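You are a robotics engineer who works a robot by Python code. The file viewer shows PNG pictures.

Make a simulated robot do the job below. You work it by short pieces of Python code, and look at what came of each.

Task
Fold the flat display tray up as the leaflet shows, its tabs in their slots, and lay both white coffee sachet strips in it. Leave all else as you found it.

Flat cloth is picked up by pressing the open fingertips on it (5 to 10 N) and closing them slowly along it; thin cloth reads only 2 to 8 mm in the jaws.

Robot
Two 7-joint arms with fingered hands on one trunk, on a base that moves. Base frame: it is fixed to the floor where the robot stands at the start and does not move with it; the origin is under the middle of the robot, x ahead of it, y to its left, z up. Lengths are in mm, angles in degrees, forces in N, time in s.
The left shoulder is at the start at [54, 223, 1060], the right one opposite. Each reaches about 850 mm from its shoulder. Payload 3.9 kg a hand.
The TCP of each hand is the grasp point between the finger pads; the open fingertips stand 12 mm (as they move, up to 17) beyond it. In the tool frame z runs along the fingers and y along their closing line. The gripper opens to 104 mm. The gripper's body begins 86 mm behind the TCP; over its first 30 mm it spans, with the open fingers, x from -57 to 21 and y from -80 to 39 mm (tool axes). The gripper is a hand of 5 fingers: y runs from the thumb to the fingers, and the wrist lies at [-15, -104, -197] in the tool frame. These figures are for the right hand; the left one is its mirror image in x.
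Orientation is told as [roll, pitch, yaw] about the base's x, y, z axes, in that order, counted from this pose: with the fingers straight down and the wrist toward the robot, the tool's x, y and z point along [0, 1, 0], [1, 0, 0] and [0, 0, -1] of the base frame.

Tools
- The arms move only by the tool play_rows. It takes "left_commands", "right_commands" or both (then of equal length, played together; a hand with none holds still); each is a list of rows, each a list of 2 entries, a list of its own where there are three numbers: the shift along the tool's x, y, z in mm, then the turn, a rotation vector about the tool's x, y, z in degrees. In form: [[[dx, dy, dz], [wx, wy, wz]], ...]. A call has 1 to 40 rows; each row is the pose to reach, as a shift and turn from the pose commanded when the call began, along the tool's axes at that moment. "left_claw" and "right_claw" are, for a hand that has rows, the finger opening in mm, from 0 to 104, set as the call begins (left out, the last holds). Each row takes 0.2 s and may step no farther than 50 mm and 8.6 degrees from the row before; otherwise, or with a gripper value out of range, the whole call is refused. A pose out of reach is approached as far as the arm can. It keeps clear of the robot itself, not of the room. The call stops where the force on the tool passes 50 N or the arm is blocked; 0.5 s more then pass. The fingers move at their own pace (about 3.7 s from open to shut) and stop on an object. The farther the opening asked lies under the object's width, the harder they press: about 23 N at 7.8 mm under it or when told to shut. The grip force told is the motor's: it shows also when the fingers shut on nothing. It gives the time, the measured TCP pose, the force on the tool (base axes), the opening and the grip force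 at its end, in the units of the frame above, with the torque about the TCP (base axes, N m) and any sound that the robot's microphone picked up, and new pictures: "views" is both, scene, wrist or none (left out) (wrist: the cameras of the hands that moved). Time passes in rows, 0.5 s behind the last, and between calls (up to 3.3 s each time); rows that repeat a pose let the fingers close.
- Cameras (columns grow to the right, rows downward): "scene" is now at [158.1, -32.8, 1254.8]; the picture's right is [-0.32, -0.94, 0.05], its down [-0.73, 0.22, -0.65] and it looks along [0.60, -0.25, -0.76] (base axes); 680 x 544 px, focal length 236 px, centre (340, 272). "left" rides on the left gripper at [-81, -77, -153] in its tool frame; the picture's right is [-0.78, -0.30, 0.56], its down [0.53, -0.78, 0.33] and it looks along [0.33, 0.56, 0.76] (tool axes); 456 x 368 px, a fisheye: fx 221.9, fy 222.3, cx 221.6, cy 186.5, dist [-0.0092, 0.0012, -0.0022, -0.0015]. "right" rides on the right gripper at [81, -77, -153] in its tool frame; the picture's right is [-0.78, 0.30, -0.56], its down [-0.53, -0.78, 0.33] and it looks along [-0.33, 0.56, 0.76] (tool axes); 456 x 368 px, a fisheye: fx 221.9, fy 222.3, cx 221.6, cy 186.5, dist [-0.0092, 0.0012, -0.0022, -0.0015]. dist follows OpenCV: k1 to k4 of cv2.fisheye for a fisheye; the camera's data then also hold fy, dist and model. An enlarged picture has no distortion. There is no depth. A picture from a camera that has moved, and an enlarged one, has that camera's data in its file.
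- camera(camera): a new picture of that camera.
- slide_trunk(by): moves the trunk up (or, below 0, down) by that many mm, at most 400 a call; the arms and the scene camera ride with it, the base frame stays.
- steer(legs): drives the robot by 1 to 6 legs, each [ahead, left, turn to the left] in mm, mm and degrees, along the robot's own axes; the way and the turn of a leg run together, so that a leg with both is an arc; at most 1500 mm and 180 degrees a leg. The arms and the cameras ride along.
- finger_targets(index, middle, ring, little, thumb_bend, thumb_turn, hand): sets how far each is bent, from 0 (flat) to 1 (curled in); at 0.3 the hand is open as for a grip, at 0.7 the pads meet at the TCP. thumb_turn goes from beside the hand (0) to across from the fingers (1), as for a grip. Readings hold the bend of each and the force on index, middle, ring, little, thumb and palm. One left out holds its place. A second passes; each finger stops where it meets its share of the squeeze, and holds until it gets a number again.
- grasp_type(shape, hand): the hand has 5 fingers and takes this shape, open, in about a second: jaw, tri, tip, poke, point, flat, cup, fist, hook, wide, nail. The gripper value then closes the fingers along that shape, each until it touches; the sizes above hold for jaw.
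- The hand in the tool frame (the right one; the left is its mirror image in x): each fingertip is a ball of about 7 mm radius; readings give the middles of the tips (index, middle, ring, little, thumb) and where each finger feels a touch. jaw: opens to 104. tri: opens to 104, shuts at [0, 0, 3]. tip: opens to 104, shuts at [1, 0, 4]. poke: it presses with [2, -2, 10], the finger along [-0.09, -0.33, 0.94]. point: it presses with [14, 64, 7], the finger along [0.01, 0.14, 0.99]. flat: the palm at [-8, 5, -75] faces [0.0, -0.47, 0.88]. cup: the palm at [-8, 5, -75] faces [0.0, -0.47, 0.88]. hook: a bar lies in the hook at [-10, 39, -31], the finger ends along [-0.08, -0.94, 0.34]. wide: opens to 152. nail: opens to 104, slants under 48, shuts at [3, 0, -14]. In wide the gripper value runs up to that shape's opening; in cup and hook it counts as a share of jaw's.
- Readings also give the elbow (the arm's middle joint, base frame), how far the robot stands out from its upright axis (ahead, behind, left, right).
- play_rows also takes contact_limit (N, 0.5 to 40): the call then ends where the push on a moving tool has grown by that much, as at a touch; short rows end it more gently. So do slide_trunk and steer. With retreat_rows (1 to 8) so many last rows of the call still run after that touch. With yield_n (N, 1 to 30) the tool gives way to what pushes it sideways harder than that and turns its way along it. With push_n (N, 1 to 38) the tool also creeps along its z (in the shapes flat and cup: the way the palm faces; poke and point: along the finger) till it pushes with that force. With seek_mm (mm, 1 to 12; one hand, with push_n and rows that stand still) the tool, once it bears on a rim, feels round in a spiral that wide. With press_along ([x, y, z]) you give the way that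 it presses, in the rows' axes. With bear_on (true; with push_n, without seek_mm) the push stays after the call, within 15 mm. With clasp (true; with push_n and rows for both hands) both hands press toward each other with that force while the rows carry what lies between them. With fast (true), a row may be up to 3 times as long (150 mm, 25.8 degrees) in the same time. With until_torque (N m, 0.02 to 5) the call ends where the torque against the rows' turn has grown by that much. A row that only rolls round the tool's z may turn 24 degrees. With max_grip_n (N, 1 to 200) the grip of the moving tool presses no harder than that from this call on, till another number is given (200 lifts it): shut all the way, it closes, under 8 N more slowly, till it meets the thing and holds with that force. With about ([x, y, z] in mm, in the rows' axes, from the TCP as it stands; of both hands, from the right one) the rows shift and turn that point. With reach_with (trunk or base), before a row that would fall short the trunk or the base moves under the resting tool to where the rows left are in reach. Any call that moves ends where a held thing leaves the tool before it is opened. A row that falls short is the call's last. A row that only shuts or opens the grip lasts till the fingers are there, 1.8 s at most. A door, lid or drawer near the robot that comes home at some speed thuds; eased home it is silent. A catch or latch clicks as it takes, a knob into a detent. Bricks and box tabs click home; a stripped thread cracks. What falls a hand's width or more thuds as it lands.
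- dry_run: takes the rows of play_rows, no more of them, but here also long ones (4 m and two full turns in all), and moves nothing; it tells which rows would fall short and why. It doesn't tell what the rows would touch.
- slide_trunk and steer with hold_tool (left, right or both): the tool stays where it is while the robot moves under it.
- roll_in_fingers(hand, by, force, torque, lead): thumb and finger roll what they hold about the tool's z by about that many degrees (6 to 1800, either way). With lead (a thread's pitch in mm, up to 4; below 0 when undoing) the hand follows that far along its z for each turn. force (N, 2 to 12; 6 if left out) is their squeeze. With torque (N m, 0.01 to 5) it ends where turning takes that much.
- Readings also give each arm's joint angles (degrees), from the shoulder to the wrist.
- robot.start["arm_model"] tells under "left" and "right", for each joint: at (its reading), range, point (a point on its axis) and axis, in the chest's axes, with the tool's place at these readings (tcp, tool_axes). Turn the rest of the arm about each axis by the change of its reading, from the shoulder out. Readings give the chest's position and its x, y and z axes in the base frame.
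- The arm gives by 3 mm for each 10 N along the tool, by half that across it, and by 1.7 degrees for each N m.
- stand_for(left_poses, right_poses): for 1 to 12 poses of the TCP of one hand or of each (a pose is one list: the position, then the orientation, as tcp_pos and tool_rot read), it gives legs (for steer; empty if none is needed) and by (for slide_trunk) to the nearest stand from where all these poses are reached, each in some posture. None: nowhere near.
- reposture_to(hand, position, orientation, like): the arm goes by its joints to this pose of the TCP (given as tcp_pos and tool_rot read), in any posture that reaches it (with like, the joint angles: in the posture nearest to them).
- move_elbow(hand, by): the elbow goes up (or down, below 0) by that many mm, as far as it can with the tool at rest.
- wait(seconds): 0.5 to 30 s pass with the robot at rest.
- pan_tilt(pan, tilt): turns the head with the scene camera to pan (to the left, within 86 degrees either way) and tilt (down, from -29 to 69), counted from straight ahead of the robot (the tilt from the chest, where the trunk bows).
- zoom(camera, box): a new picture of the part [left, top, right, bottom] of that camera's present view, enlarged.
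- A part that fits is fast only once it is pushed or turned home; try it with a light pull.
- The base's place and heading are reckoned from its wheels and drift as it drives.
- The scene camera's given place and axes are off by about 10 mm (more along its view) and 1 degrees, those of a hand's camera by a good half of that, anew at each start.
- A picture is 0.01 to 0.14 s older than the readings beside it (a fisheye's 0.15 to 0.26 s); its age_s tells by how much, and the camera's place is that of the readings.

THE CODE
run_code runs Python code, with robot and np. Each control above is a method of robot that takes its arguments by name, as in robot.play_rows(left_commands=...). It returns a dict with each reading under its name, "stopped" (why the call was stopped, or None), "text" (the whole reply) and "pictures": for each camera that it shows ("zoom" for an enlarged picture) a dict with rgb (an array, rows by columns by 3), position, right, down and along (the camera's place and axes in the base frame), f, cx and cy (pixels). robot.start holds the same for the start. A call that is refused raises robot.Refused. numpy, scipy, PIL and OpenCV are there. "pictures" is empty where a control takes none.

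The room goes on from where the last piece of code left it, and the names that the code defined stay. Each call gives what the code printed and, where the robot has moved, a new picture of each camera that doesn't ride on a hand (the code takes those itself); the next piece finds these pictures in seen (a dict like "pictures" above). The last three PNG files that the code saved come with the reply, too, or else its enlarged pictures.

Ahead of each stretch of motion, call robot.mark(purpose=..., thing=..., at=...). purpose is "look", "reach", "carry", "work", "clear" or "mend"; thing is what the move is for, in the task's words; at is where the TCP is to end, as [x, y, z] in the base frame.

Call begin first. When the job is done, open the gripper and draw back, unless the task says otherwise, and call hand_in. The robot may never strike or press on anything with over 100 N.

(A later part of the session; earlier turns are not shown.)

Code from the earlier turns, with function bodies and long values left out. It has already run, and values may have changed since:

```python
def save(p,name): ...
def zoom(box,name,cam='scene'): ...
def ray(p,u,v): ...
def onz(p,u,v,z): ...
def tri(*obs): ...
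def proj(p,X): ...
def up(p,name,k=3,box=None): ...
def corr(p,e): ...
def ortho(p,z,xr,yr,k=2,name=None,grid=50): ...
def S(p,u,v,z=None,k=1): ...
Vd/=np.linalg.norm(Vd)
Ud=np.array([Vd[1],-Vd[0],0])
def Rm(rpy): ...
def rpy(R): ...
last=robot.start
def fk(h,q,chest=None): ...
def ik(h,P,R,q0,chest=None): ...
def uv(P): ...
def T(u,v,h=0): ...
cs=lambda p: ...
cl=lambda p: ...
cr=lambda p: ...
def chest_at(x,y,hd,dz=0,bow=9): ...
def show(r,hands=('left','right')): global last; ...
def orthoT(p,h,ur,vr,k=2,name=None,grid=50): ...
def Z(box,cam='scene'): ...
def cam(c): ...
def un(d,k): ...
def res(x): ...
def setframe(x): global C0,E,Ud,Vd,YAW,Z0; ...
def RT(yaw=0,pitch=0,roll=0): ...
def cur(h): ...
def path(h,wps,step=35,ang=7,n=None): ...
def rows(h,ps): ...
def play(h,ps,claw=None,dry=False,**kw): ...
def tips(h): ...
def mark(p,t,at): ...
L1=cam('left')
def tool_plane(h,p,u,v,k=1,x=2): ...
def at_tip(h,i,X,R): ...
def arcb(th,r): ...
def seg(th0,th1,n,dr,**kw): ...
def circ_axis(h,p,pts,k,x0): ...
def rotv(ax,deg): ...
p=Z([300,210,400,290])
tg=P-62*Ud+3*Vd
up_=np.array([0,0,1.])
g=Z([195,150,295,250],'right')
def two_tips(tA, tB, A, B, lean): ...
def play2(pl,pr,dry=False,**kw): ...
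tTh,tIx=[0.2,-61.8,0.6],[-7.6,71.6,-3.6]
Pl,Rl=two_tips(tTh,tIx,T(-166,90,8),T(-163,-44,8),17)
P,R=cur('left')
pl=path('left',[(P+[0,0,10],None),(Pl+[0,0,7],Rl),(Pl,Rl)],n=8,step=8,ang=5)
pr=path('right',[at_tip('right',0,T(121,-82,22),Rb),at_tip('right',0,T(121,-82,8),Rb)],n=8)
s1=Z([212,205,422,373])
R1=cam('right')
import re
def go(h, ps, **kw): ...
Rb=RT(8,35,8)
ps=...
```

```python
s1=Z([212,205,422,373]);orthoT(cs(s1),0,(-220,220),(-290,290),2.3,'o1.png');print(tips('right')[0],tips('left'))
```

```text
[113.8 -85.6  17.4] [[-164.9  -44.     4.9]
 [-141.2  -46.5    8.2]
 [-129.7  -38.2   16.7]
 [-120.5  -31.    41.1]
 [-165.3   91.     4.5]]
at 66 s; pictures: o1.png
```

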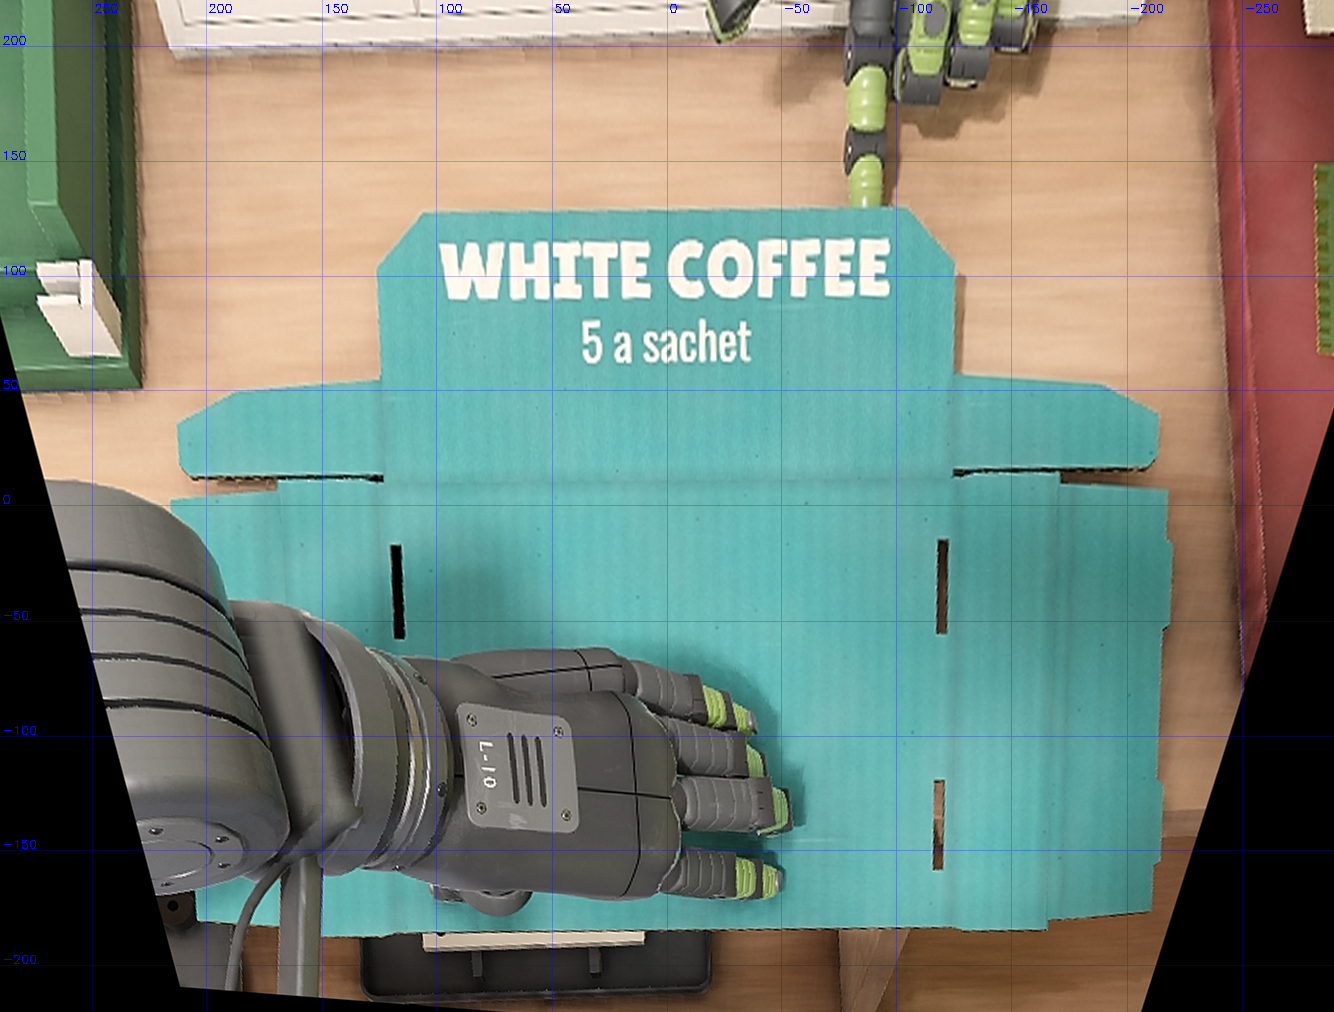

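```python
ps=path('right',[at_tip('right',0,T(103,-82,9),Rb),at_tip('right',0,T(78,-78,8),Rb)],step=8)
mark('reach','back wall of the display tray',ps[-1][0])
go('right',ps);print(tips('right')[0])
Pl,Rl=two_tips(tTh,tIx,T(-106,97,8),T(-106,-37,8),18)
P,R=cur('left')
mark('work','flat display tray',Pl)
go('left',path('left',[(P+[0,0,11],None),(Pl+[0,0,11]-8*Ud,Rl),(Pl+[0,0,7],Rl),(Pl,Rl)],step=9))
P,R=cur('left');dnl=(R.T@[0,0,-1]).tolist()
go('left',[(P,None)]*5,push_n=24,bear_on=True,press_along=dnl)
print(tips('right')[0],tips('left'))
s1=Z([212,205,422,373]);orthoT(cs(s1),0,(-220,220),(-290,290),2.3,'o1.png');
R1=cam('right');up(R1,'R.png',2)
```

```text
t 67.1 stopped None
left uvh [-162.    29.6    4.6] rot [17.1, 0.5, -79.7] F [-1.8, -0.2, 2.3] gap 119.9 ff [0.1, 0.3, 0.0, 0.0, 1.6, 0.0]
right uvh [ 75.3 -84.   15.4] rot [8.0, 34.8, 13.5] F [1.5, -0.6, 0.0] gap 70.1 ff [0.7, 1.1, 0.0, 0.0, 0.1, 0.0]
  > left_touch: [-, [6.4, 80.8, 6.6], -, -, [-1.7, -61.8, 6.3]]
  > right_touch: [[8.0, 12.0, -19.4], [-11.2, 7.4, -22.7], -, -, -]
  > right joints allow a turn about the tool's z of: [50.0, -50.0]
[ 78.  -77.6   8.6]
t 67.9 stopped stopped in row 3 (left hand): the held thing left the tool; the commanded pose is now the measured one
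left uvh [-156.    27.8   15.8] rot [17.1, 0.4, -79.7] F [0.0, -0.2, 0.0] gap 119.3 ff [0.0, 0.0, 0.0, 0.0, 0.0, 0.0]
right uvh [ 74.6 -82.2  14.1] rot [8.0, 34.8, 13.5] F [0.3, -0.4, -0.2] gap 71.2 ff [0.0, 0.0, 0.0, 0.1, 0.0, 0.0]
  > left joints allow a turn about the tool's z of: [220.0, -120.0]
  > stopped in row 3 (left hand): the held thing left the tool; the commanded pose is now the measured one
t 70.2 stopped None
left uvh [-103.2   34.7    9.3] rot [18.2, 0.6, -80.8] F [-2.0, -0.3, 5.1] gap 120.3 ff [0.2, 1.8, 0.0, 0.0, 3.9, 0.1]
right uvh [ 74.2 -82.5  14. ] rot [8.0, 34.8, 13.5] F [0.3, -1.3, -2.5] gap 69.7 ff [1.1, 0.0, 0.0, 0.0, 0.1, 0.1]
  > left_touch: [-, [7.7, 82.1, 6.5], -, -, [-1.5, -62.6, 6.1]]
  > right_touch: [[7.5, 10.6, -16.8], -, -, -, -]
  > left joints allow a turn about the tool's z of: [200.0, -130.0]
t 71.8 stopped None
left uvh [-105.6   32.3    3.3] rot [18.7, 0.0, -81.0] F [-4.8, -2.4, 21.2] gap 123.9 ff [5.1, 5.3, 0.0, 0.0, 10.0, 0.0]
right uvh [ 74.3 -84.3  14.1] rot [8.0, 34.8, 13.4] F [2.0, -0.6, -2.5] gap 68.6 ff [3.2, 0.1, 0.0, 0.0, 0.1, 0.1]
  > left_mean force: [-3.31, -1.25, 16.52]
  > left_still pressing with: 24
  > left_touch: [[-7.3, 72.7, 0.6], [8.2, 83.2, 6.2], -, -, [2.8, -67.2, 4.4]]
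  > right_mean force: [0.39, -0.07, -2.7]
  > right_touch: [[10.4, 10.4, -16.5], -, -, -, -]
  > left joints allow a turn about the tool's z of: [200.0, -130.0]
[ 76.8 -77.2   7.9] [[-109.2  -41.2    4.9]
 [ -89.7  -44.3    7. ]
 [ -75.3  -36.4   16.9]
 [ -66.7  -29.2   41.6]
 [-106.4   97.7    5.1]]
at 72 s; pictures: scene, o1.png, R.png
```

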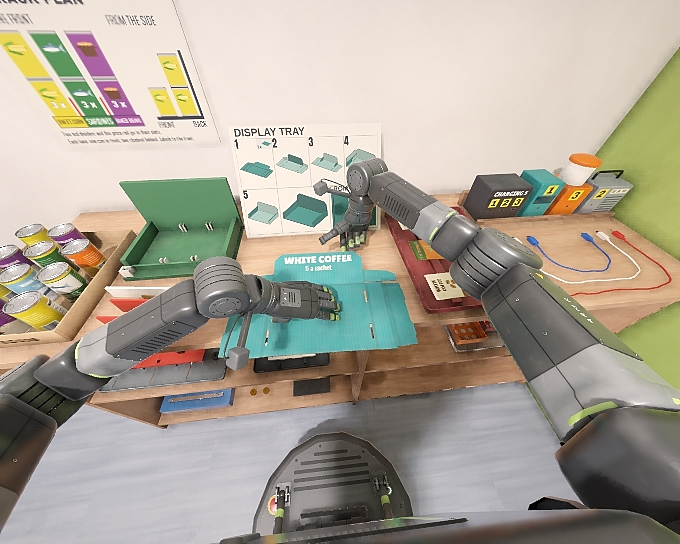

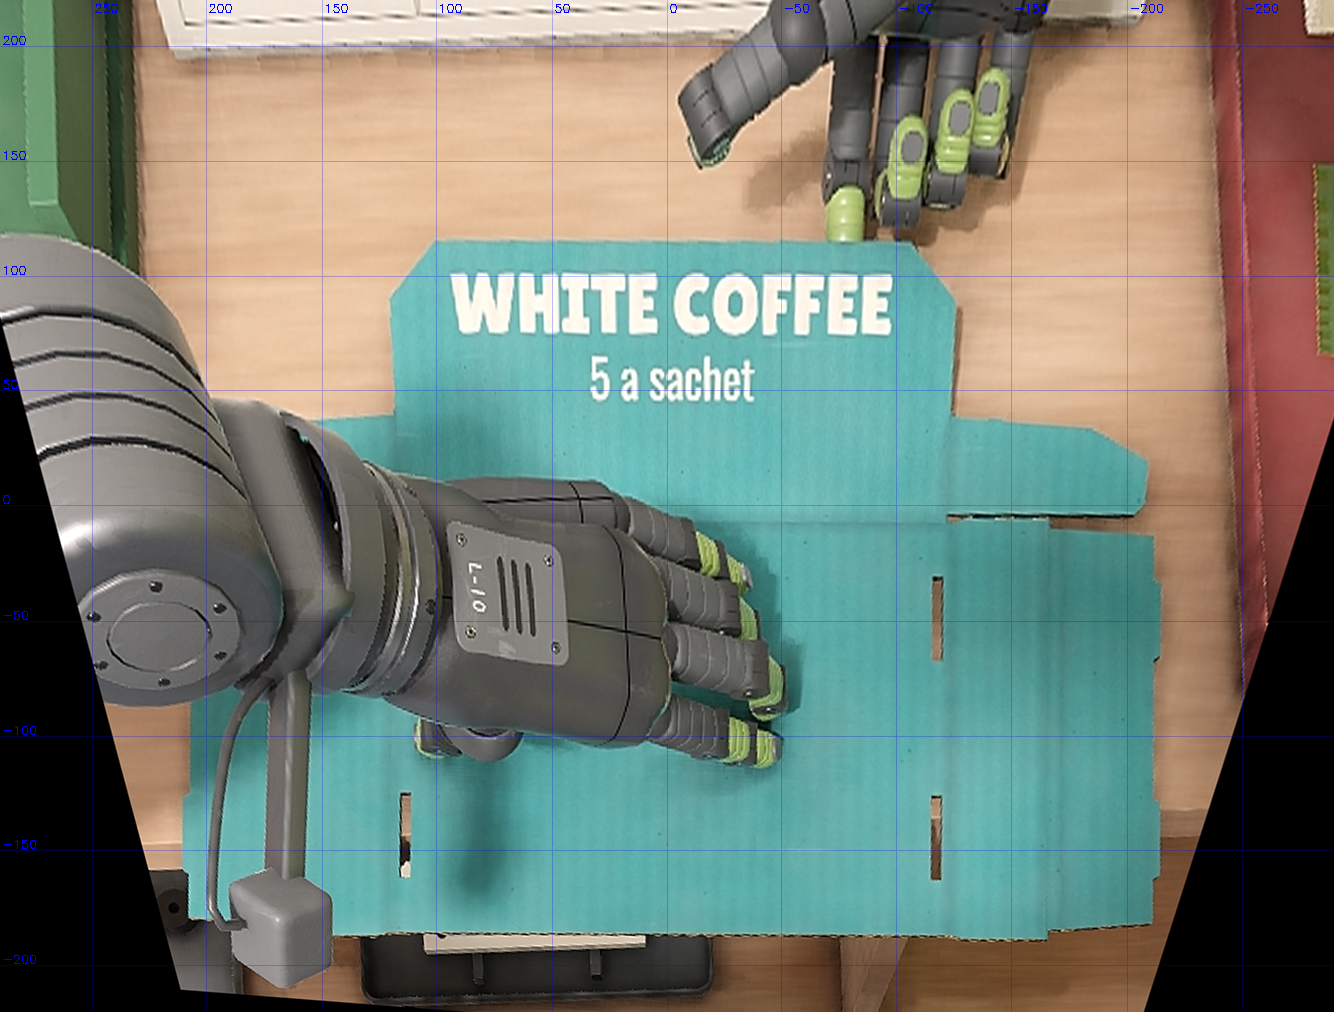

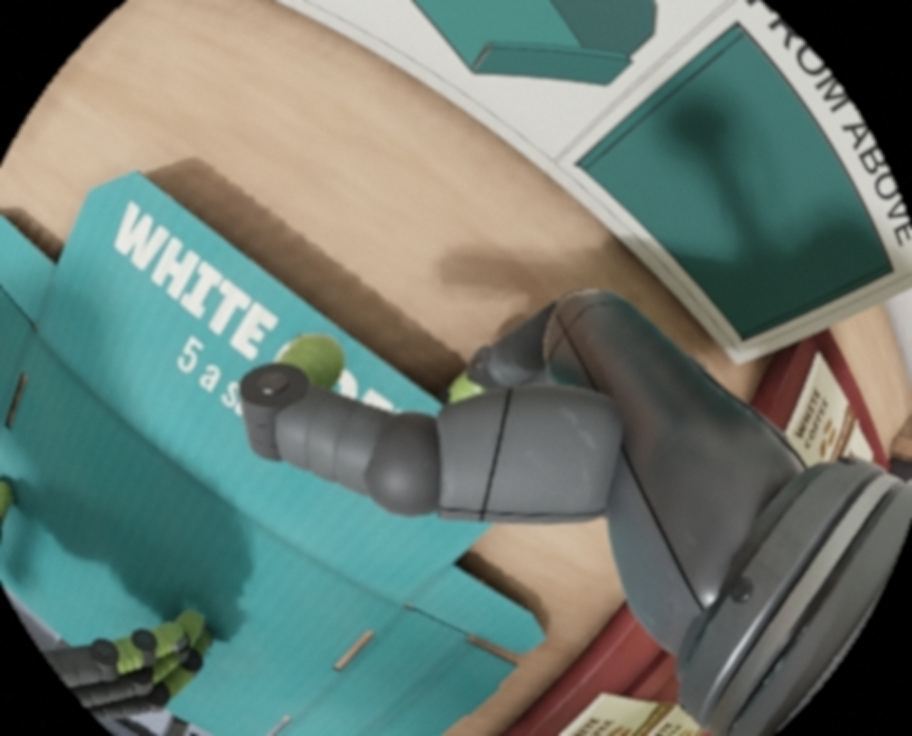

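```python
UH=-7.3
def bw(a,r,v=-78): a=np.radians(a);return T(UH+r*np.cos(a),v,-1.4+r*np.sin(a))
angs=[9,14,21,29,38,47,56,65,74,83,91,98,104,108]
ps=[at_tip('right',0,bw(a,np.interp(a,[6,30,115],[84.5,81,75])),RT(8,np.interp(a,[30,110],[35,22]),8)) for a in angs]
mark('work','back wall of the display tray',ps[-1][0])
play('right',ps,dry=True)
go('right',ps)
t=tips('right')[0];print(t,last['right_fingertips'][0],'r',np.hypot(t[0]-UH,t[2]+1.4),'ang',np.degrees(np.arctan2(t[2]+1.4,t[0]-UH)))
p=Z([270,220,430,348]);up(p,'a.png',2)
R1=cam('right');up(R1,'R.png',2)
```

```text
every row is in reach
right fingertips at the last pose, as now bent (base frame): [[577.0, -196.0, 924.0], [592.0, -216.0, 972.0], [594.0, -233.0, 979.0], [598.0, -245.0, 984.0], [563.0, -143.0, 987.0]]
t 75.1 stopped None
left uvh [-105.1   30.2    4. ] rot [18.9, -0.3, -81.1] F [-5.1, -2.6, 23.4] gap 123.5 ff [5.8, 6.6, 0.0, 0.1, 11.2, 0.0]
right uvh [-35.5 -85.1  78.6] rot [8.3, 22.1, 13.8] F [3.5, 1.2, -1.0] gap 68.5 ff [2.9, 0.0, 0.0, 0.0, 0.0, 0.0]
  > left_still pressing with: 24
  > left_touch: [[-8.3, 71.4, 0.7], [8.8, 82.0, 6.7], -, -, [0.9, -68.6, 3.8]]
  > right_touch: [[9.5, 3.5, 8.9], -, -, -, -]
  > right joints allow a turn about the tool's z of: [120.0, -130.0]
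[-31.5 -77.3  74.3] [6.7, 6.3, 3.1] r 79.47029531053683 ang 107.69839971191982
at 75 s; pictures: scene, a.png, R.png
```

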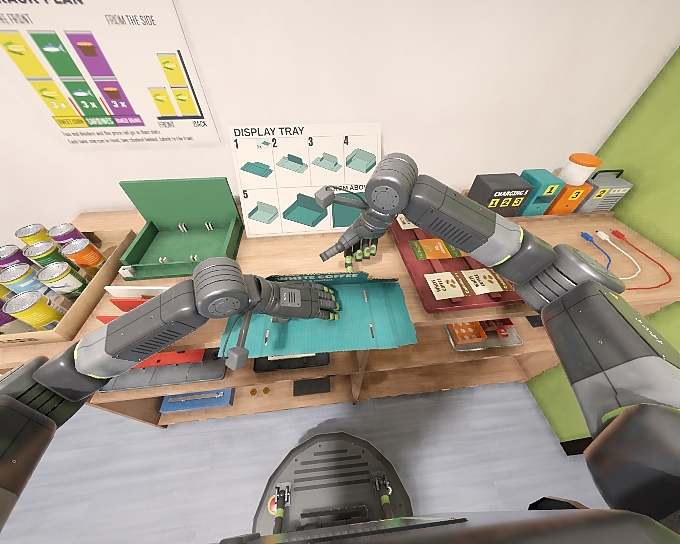

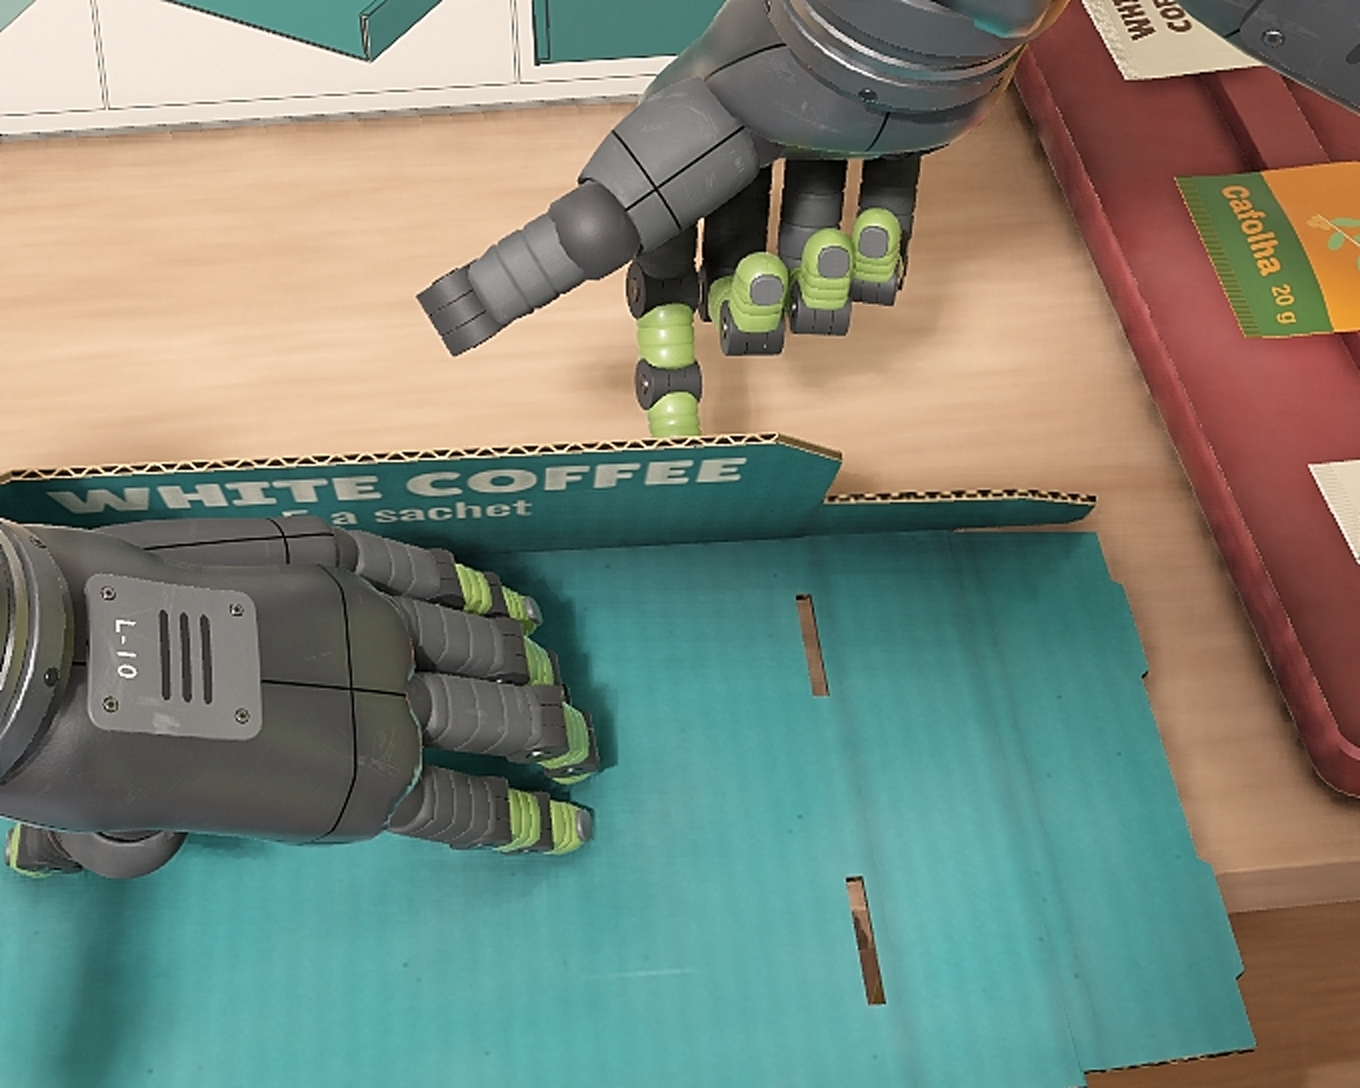

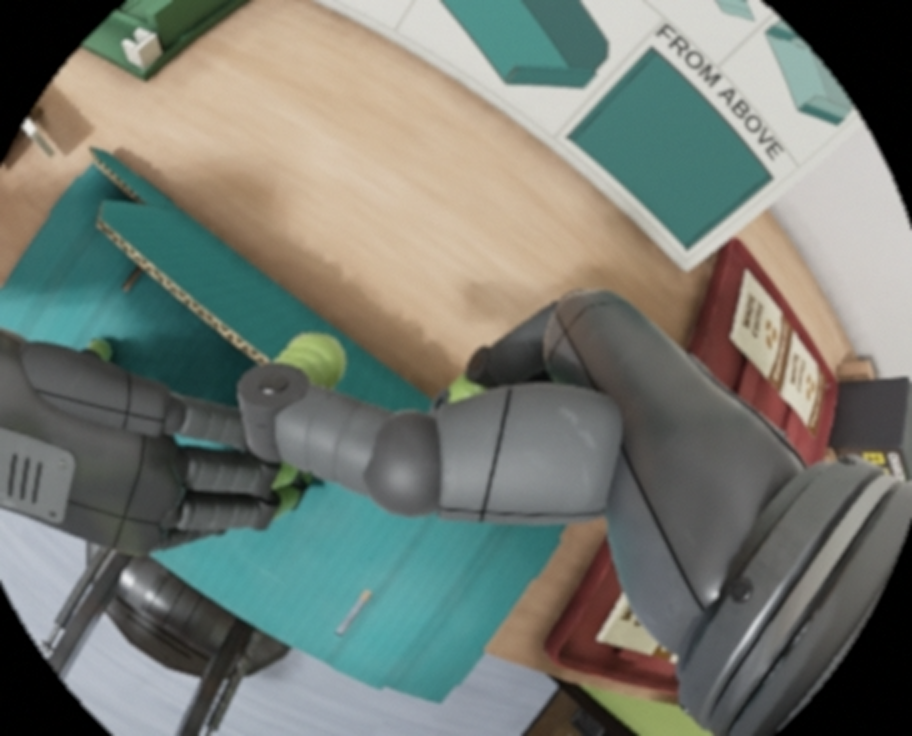

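```python
def wall_angle(p,u,v,k=2,r=99.5,uh=None):
    o,d=ray(cs(p),(u+.5)/k-.5,(v+.5)/k-.5);o=uv(o);d=np.array([d@Ud,d@Vd,d[2]])
    a=np.array([o[0]-(UH if uh is None else uh),o[2]+1.4]);b=d[[0,2]];t=(-a@b-np.sqrt((a@b)**2-(b@b)*(a@a-r*r)))/(b@b);q=a+t*b
    return np.degrees(np.arctan2(q[1],q[0])),o+t*d
print(wall_angle(p,778,437))
ps=path('right',[at_tip('right',0,bw(90,79),RT(8,20,8)),at_tip('right',0,bw(70,77,-90),RT(10,14,8))],step=10)
mark('reach','right ear of the display tray',ps[-1][0])
go('right',ps)
p=Z([270,220,430,348]);up(p,'a.png',2)
R1=cam('right');up(R1,'R.png',2)
```

```text
(np.float64(113.29577222104521), array([ -46.7, -100.3,   90. ]))
t 77.3 stopped None
left uvh [-105.1   30.2    4. ] rot [18.9, -0.3, -81.1] F [-4.1, -4.1, 23.7] gap 123.4 ff [5.8, 6.1, 0.0, 0.1, 11.1, 0.1]
right uvh [ 14.  -98.4  73.1] rot [7.9, 14.1, 15.6] F [2.0, 0.0, 0.2] gap 67.4 ff [0.9, 0.1, 0.1, 0.1, 0.0, 0.0]
  > left_still pressing with: 24
  > left_touch: [[-7.7, 71.1, 0.7], [9.2, 82.1, 7.3], -, -, [1.7, -68.7, 3.4]]
  > right_touch: [[7.1, -3.1, 3.4], -, -, -, -]
  > right joints allow a turn about the tool's z of: [130.0, -120.0]
at 77 s; pictures: scene, a.png, R.png
```

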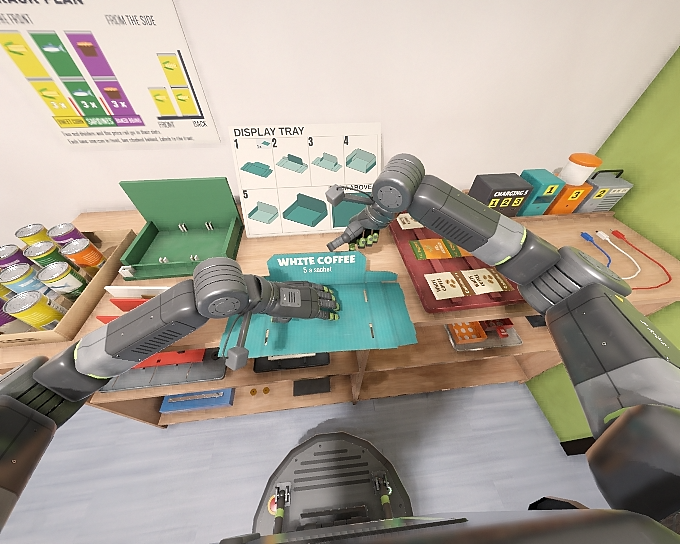

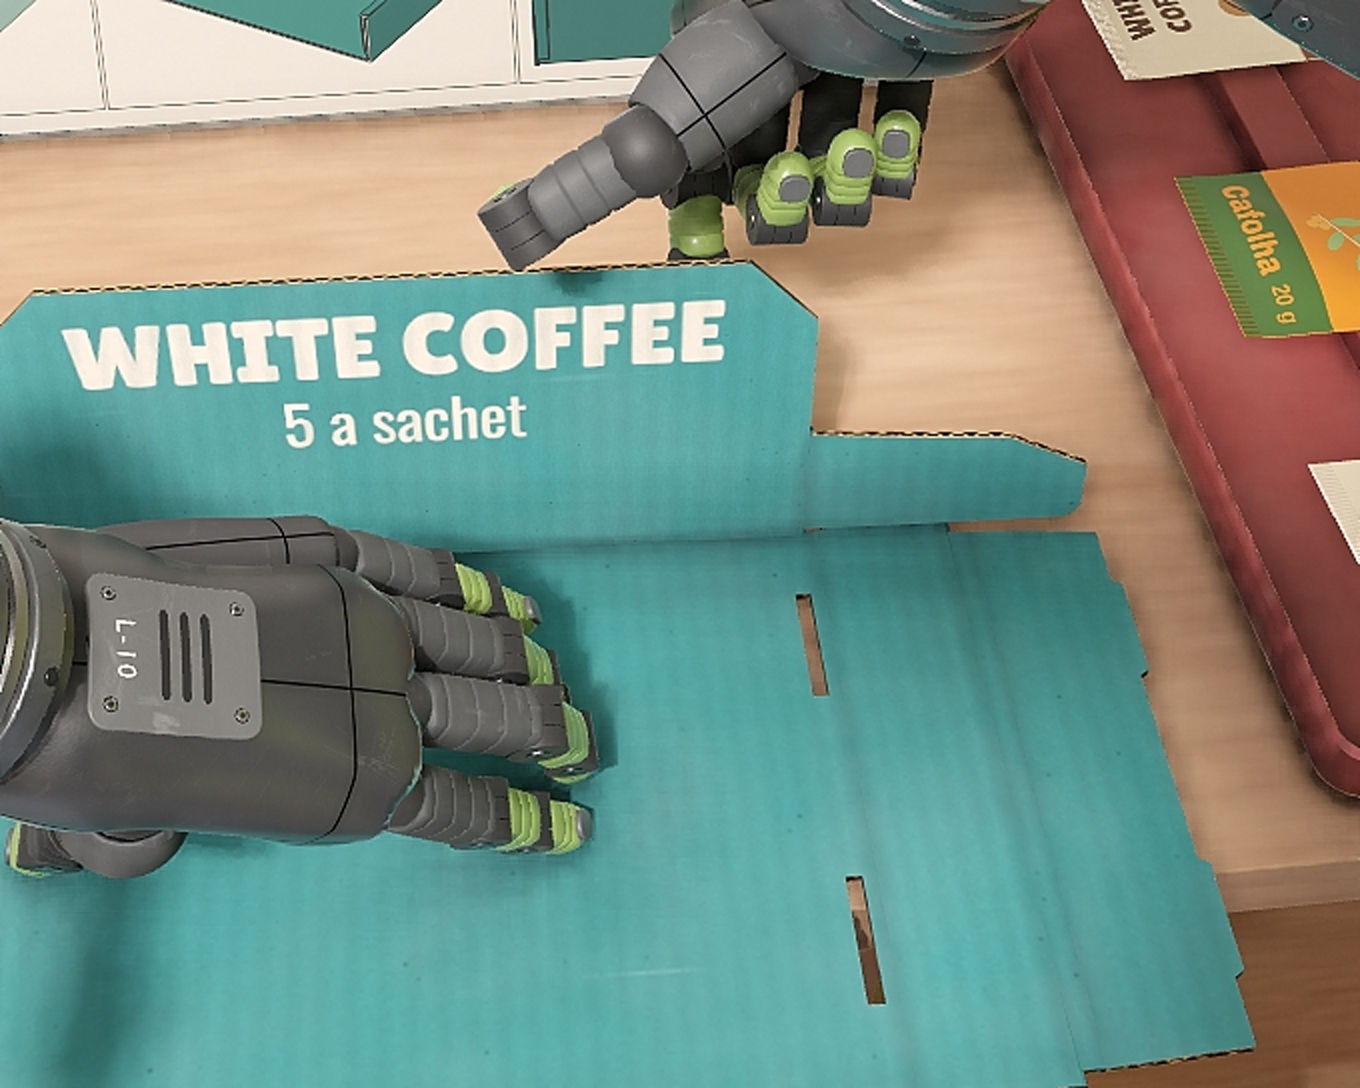

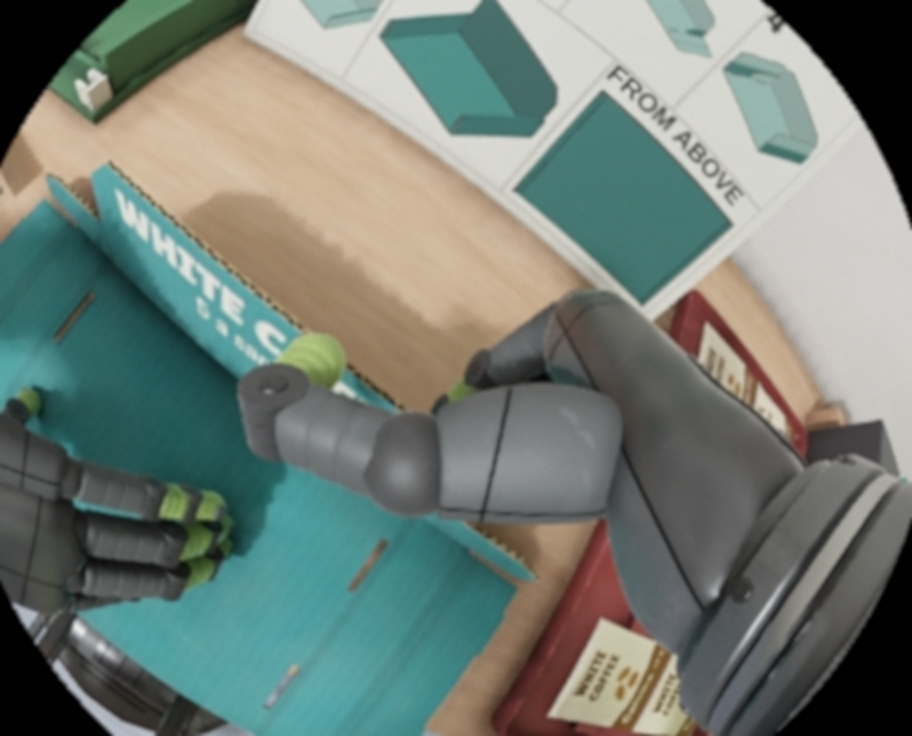

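```python
print(wall_angle(p,752,262))
show(robot.finger_targets(hand='right',thumb_turn=0,thumb_bend=0.1),['right'])
tI=np.array([5.4,6.8,4.4])
def at(t,X,R): return (np.array(X)-R@np.array(t),R)
Re=RT(0,12,0)
ps=path('right',[at(tI,bw(48,76,-100),RT(8,16,6)),at(tI,T(44,-145,42),RT(4,14,3)),at(tI,T(32,-182,20),Re)],step=15)
mark('reach','right ear of the display tray',ps[-1][0])
go('right',ps);print(last['right_fingertips'],last['right_bend'])
p=Z([270,220,430,348]);up(p,'a.png',2)
R1=cam('right');up(R1,'R.png',2)
```

```text
(np.float64(78.09458964068979), array([  13.2, -101.2,   96. ]))
t 78.6 stopped None
right uvh [ 13.6 -98.   73.1] rot [7.9, 14.1, 15.6] F [1.7, -0.3, -0.4] gap 117.0 ff [1.5, 0.0, 0.0, 0.0, 0.0, 0.1]
  > left_mean force: [-4.19, -3.13, 23.24]
  > left_still pressing with: 24
  > left_touch: [[-8.4, 70.9, 0.5], [8.9, 82.7, 6.9], -, -, [0.7, -69.1, 3.0]]
  > right_mean force: [1.41, 0.25, 0.14]
  > right_touch: [[7.7, -1.5, 2.9], -, -, -, -]
t 81.0 stopped None
left uvh [-105.2   30.2    4. ] rot [18.9, -0.3, -81.1] F [-4.5, -3.0, 22.7] gap 123.8 ff [5.9, 6.5, 0.0, 0.1, 10.9, 0.0]
right uvh [  27.3 -187.7   25.9] rot [0.0, 12.0, 5.8] F [1.1, 0.0, -0.3] gap 127.0 ff [0.0, 0.0, 0.0, 0.0, 0.0, 0.0]
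  > left_still pressing with: 24
  > left_touch: [[-8.1, 71.5, 1.0], [9.1, 82.1, 7.3], -, -, [1.9, -68.9, 2.7]]
  > right joints allow a turn about the tool's z of: [130.0, -130.0]
[[5.9, 1.9, 2.4], [-8.7, -3.3, -46.8], [-25.0, -7.0, -54.3], [-36.0, -7.9, -61.9], [108.4, -42.0, -87.0]] [0.72, 0.93, 0.95, 0.96, 0.14, 0.0]
at 81 s; pictures: scene, a.png, R.png
```

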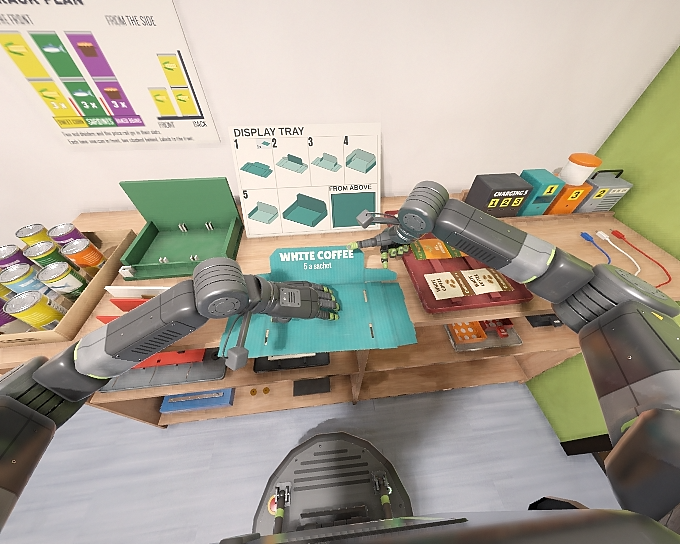

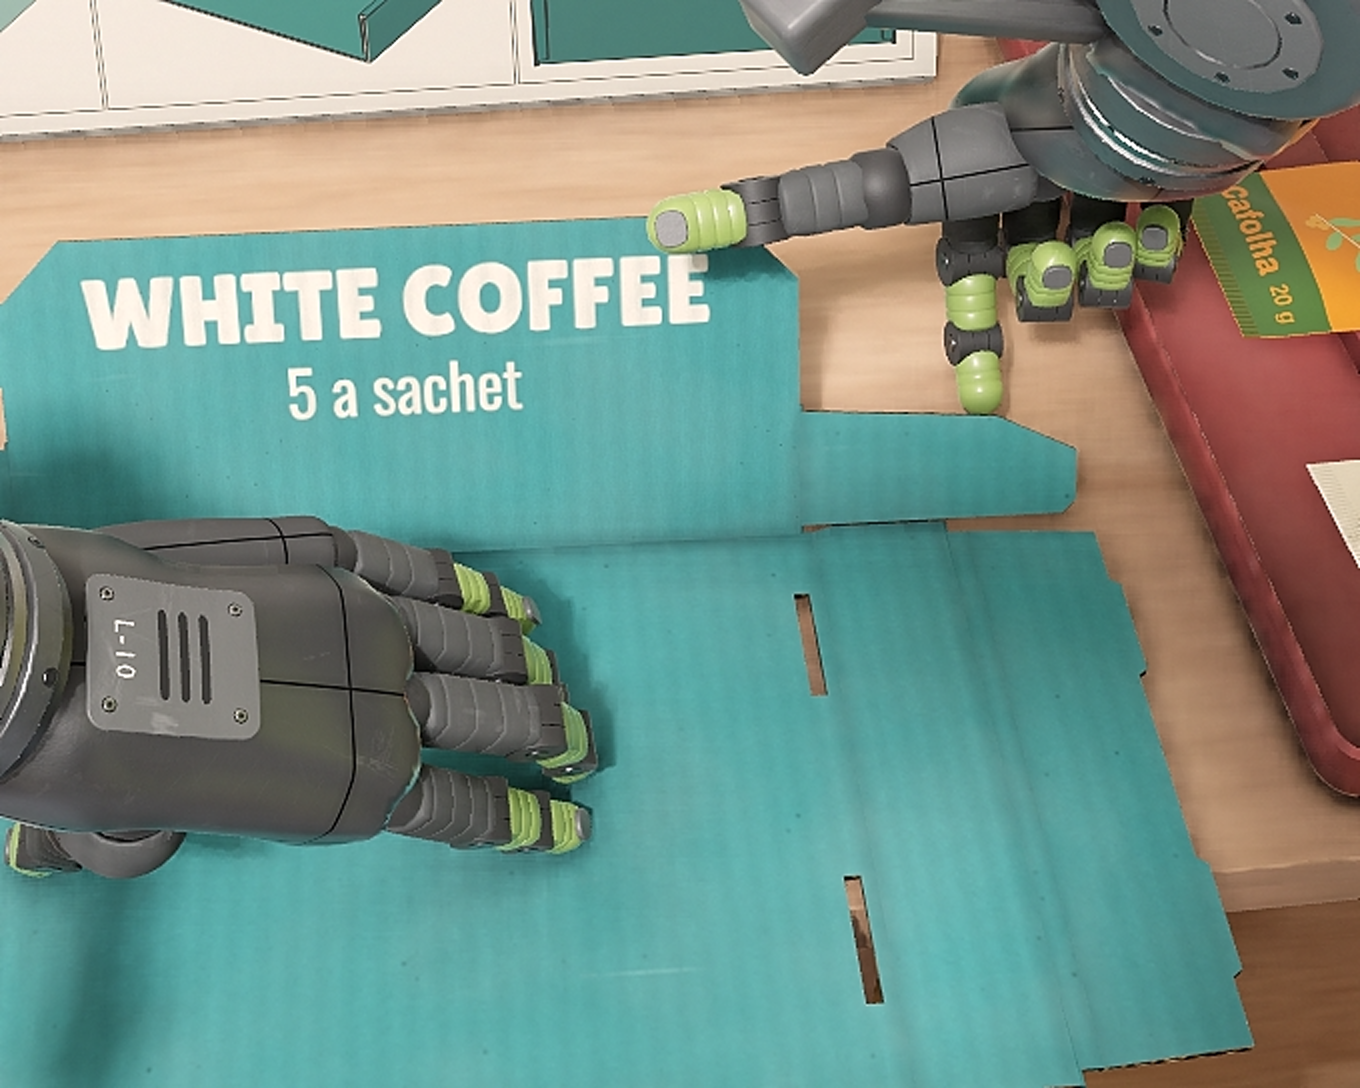

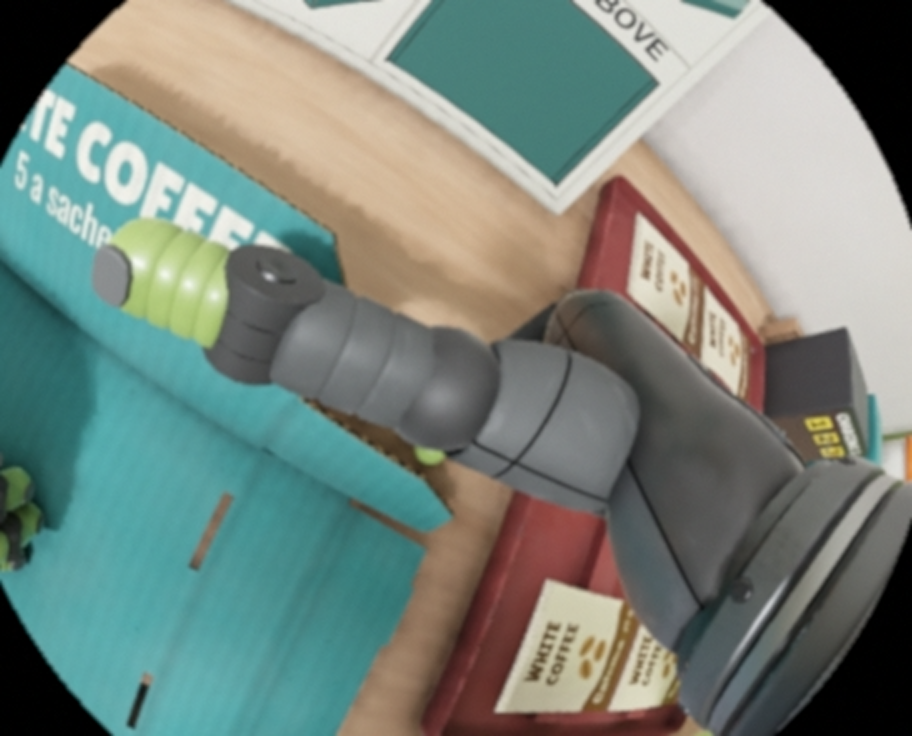

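```python
TH,_=wall_angle(p,58,240);print(TH,_)
tI=np.array(last['right_fingertips'][0])
def earpt(sg,vc,th,psi,s,t=19,off=9):
    th,psi=np.radians([th,psi]);a=s*np.cos(psi)+off*np.sin(psi);n=s*np.sin(psi)-off*np.cos(psi)
    return T(UH+t*np.cos(th)-n*np.sin(th),vc+sg*(118.6+a),-1.4+t*np.sin(th)+n*np.cos(th))
def earR(psi): return at(tI,earpt(-1,-1.2,TH+np.interp(psi,[0,90,160],[2,0,-2]),psi,np.interp(psi,[0,160],[66,55])),RT(0,np.interp(psi,[0,90,160],[12,18,13])))
mark('work','right ear of the display tray',earR(155)[0])
go('right',[at(tI,T(22,-184,14),Re)]+[earR(a) for a in [-2,10,22,34,46,58,70,82,94]])
print(tips('right')[0])
go('right',[earR(a) for a in np.arange(99,156,4.6)],contact_limit=4)
print(tips('right')[0])
p=Z([270,220,430,348]);up(p,'a.png',2)
R1=cam('right');up(R1,'R.png',2);L1=cam('left');up(L1,'L.png',2)
```

```text
code43:4: RuntimeWarning: invalid value encountered in sqrt
  a=np.array([o[0]-(UH if uh is None else uh),o[2]+1.4]);b=d[[0,2]];t=(-a@b-np.sqrt((a@b)**2-(b@b)*(a@a-r*r)))/(b@b);q=a+t*b
nan [nan nan nan]
Traceback (most recent call last):
  File "code45", line 9, in <module>
    go('right',[at(tI,T(22,-184,14),Re)]+[earR(a) for a in [-2,10,22,34,46,58,70,82,94]])
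    ~~^^^^^^^^^^^^^^^^^^^^^^^^^^^^^^^^^^^^^^^^^^^^^^^^^^^^^^^^^^^^^^^^^^^^^^^^^^^^^^^^^^^
  File "code39", line 5, in go
    r=play(h,ps,**kw)
  File "code14", line 45, in play
    r=robot.play_rows(**a,**kw);show(r);return r
Refused: NaN is not a number from -1500 to 1500
at 81 s; pictures: none, as the robot has not moved
```

```python
for a_,b_ in [((798,276),(333,235)),((1077,448),(451,517))]:
    X,e=tri((cs(p),a_[0]/2,a_[1]/2),(cr(R1),b_[0]/2,b_[1]/2));q=uv(X);print(q,e,np.degrees(np.arctan2(q[2]+1.4,q[0]-UH)))
for th in (45,50,55,60):
    print(th,[proj(cs(p),bw(th,r,v))*2 for r,v in[(99.5,97.3),(80,-119.5),(38,-119.8),(0,-120)]])
```

```text
[  50.9 -111.6   64. ] [13.5, 13.5] 48.35680710152203
[   3.9 -206.9   19.9] [0.4, 0.4] 62.26569368415829
45 [array([ 62.6, 244.6]), array([784.5, 275.7]), array([791.3, 412.5]), array([797.2, 535.4])]
50 [array([ 56.8, 244.7]), array([788.3, 276.1]), array([793.1, 413.5]), array([797.2, 535.4])]
55 [array([ 51.1, 247.4]), array([792.2, 278.6]), array([795. , 415.4]), array([797.2, 535.4])]
60 [array([ 45.5, 252.8]), array([796.2, 283.2]), array([796.9, 418.2]), array([797.2, 535.4])]
at 81 s; pictures: none, as the robot has not moved
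```

```python
TH=55.;UH=-6.6
def earR(psi): return at(tI,earpt(-1,-2.4,TH+np.interp(psi,[0,90,160],[3,0,-2]),psi,np.interp(psi,[0,160],[66,55]),t=20),RT(0,np.interp(psi,[0,90,160],[14,19,15])))
mark('work','right ear of the display tray',earR(155)[0])
go('right',[at(tI,T(22,-184,14),RT(0,13))]+[earR(a) for a in [-2,10,22,34,46,58,70,82,94]])
print(tips('right')[0])
go('right',[earR(a) for a in np.arange(99,156,4.6)],contact_limit=4)
print(tips('right')[0])
p=Z([270,220,430,348]);up(p,'a.png',2)
R1=cam('right');up(R1,'R.png',2);L1=cam('left');up(L1,'L.png',2)
```

```text
t 83.4 stopped None
left uvh [-105.1   30.3    4. ] rot [19.0, -0.3, -81.1] F [-4.3, -2.6, 22.5] gap 123.7 ff [5.4, 6.8, 0.0, 0.0, 11.0, 0.0]
right uvh [ -46.  -131.7   52.1] rot [0.1, 18.8, 5.6] F [0.2, 0.8, 0.0] gap 127.5 ff [0.4, 0.0, 0.1, 0.1, 0.0, 0.1]
  > left_still pressing with: 24
  > left_touch: [[-8.3, 72.3, 0.3], [9.3, 82.0, 6.4], -, -, [2.0, -69.1, 3.3]]
  > right_touch: [[15.4, 13.0, -10.2], -, -, -, -]
  > right joints allow a turn about the tool's z of: [140.0, -170.0]
[ -45.  -125.8   49.3]
t 86.4 stopped None
left uvh [-105.2   30.5    3.9] rot [18.9, -0.3, -81.1] F [-2.9, -4.0, 23.5] gap 123.7 ff [5.5, 6.5, 0.0, 0.0, 11.1, 0.0]
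right uvh [-21.2 -79.7  38.1] rot [-0.3, 15.4, 5.4] F [0.8, 0.2, 0.9] gap 127.5 ff [0.5, 0.0, 0.0, 0.1, 0.0, 0.0]
  > left_still pressing with: 24
  > left_touch: [[-7.5, 72.2, 1.1], [9.3, 81.9, 7.4], -, -, [1.6, -69.1, 2.9]]
  > right_touch: [[11.5, 17.9, -7.6], -, -, -, -]
  > right joints allow a turn about the tool's z of: [130.0, -150.0]
[-21.4 -73.9  35.8]
at 86 s; pictures: scene, a.png, R.png, L.png
```

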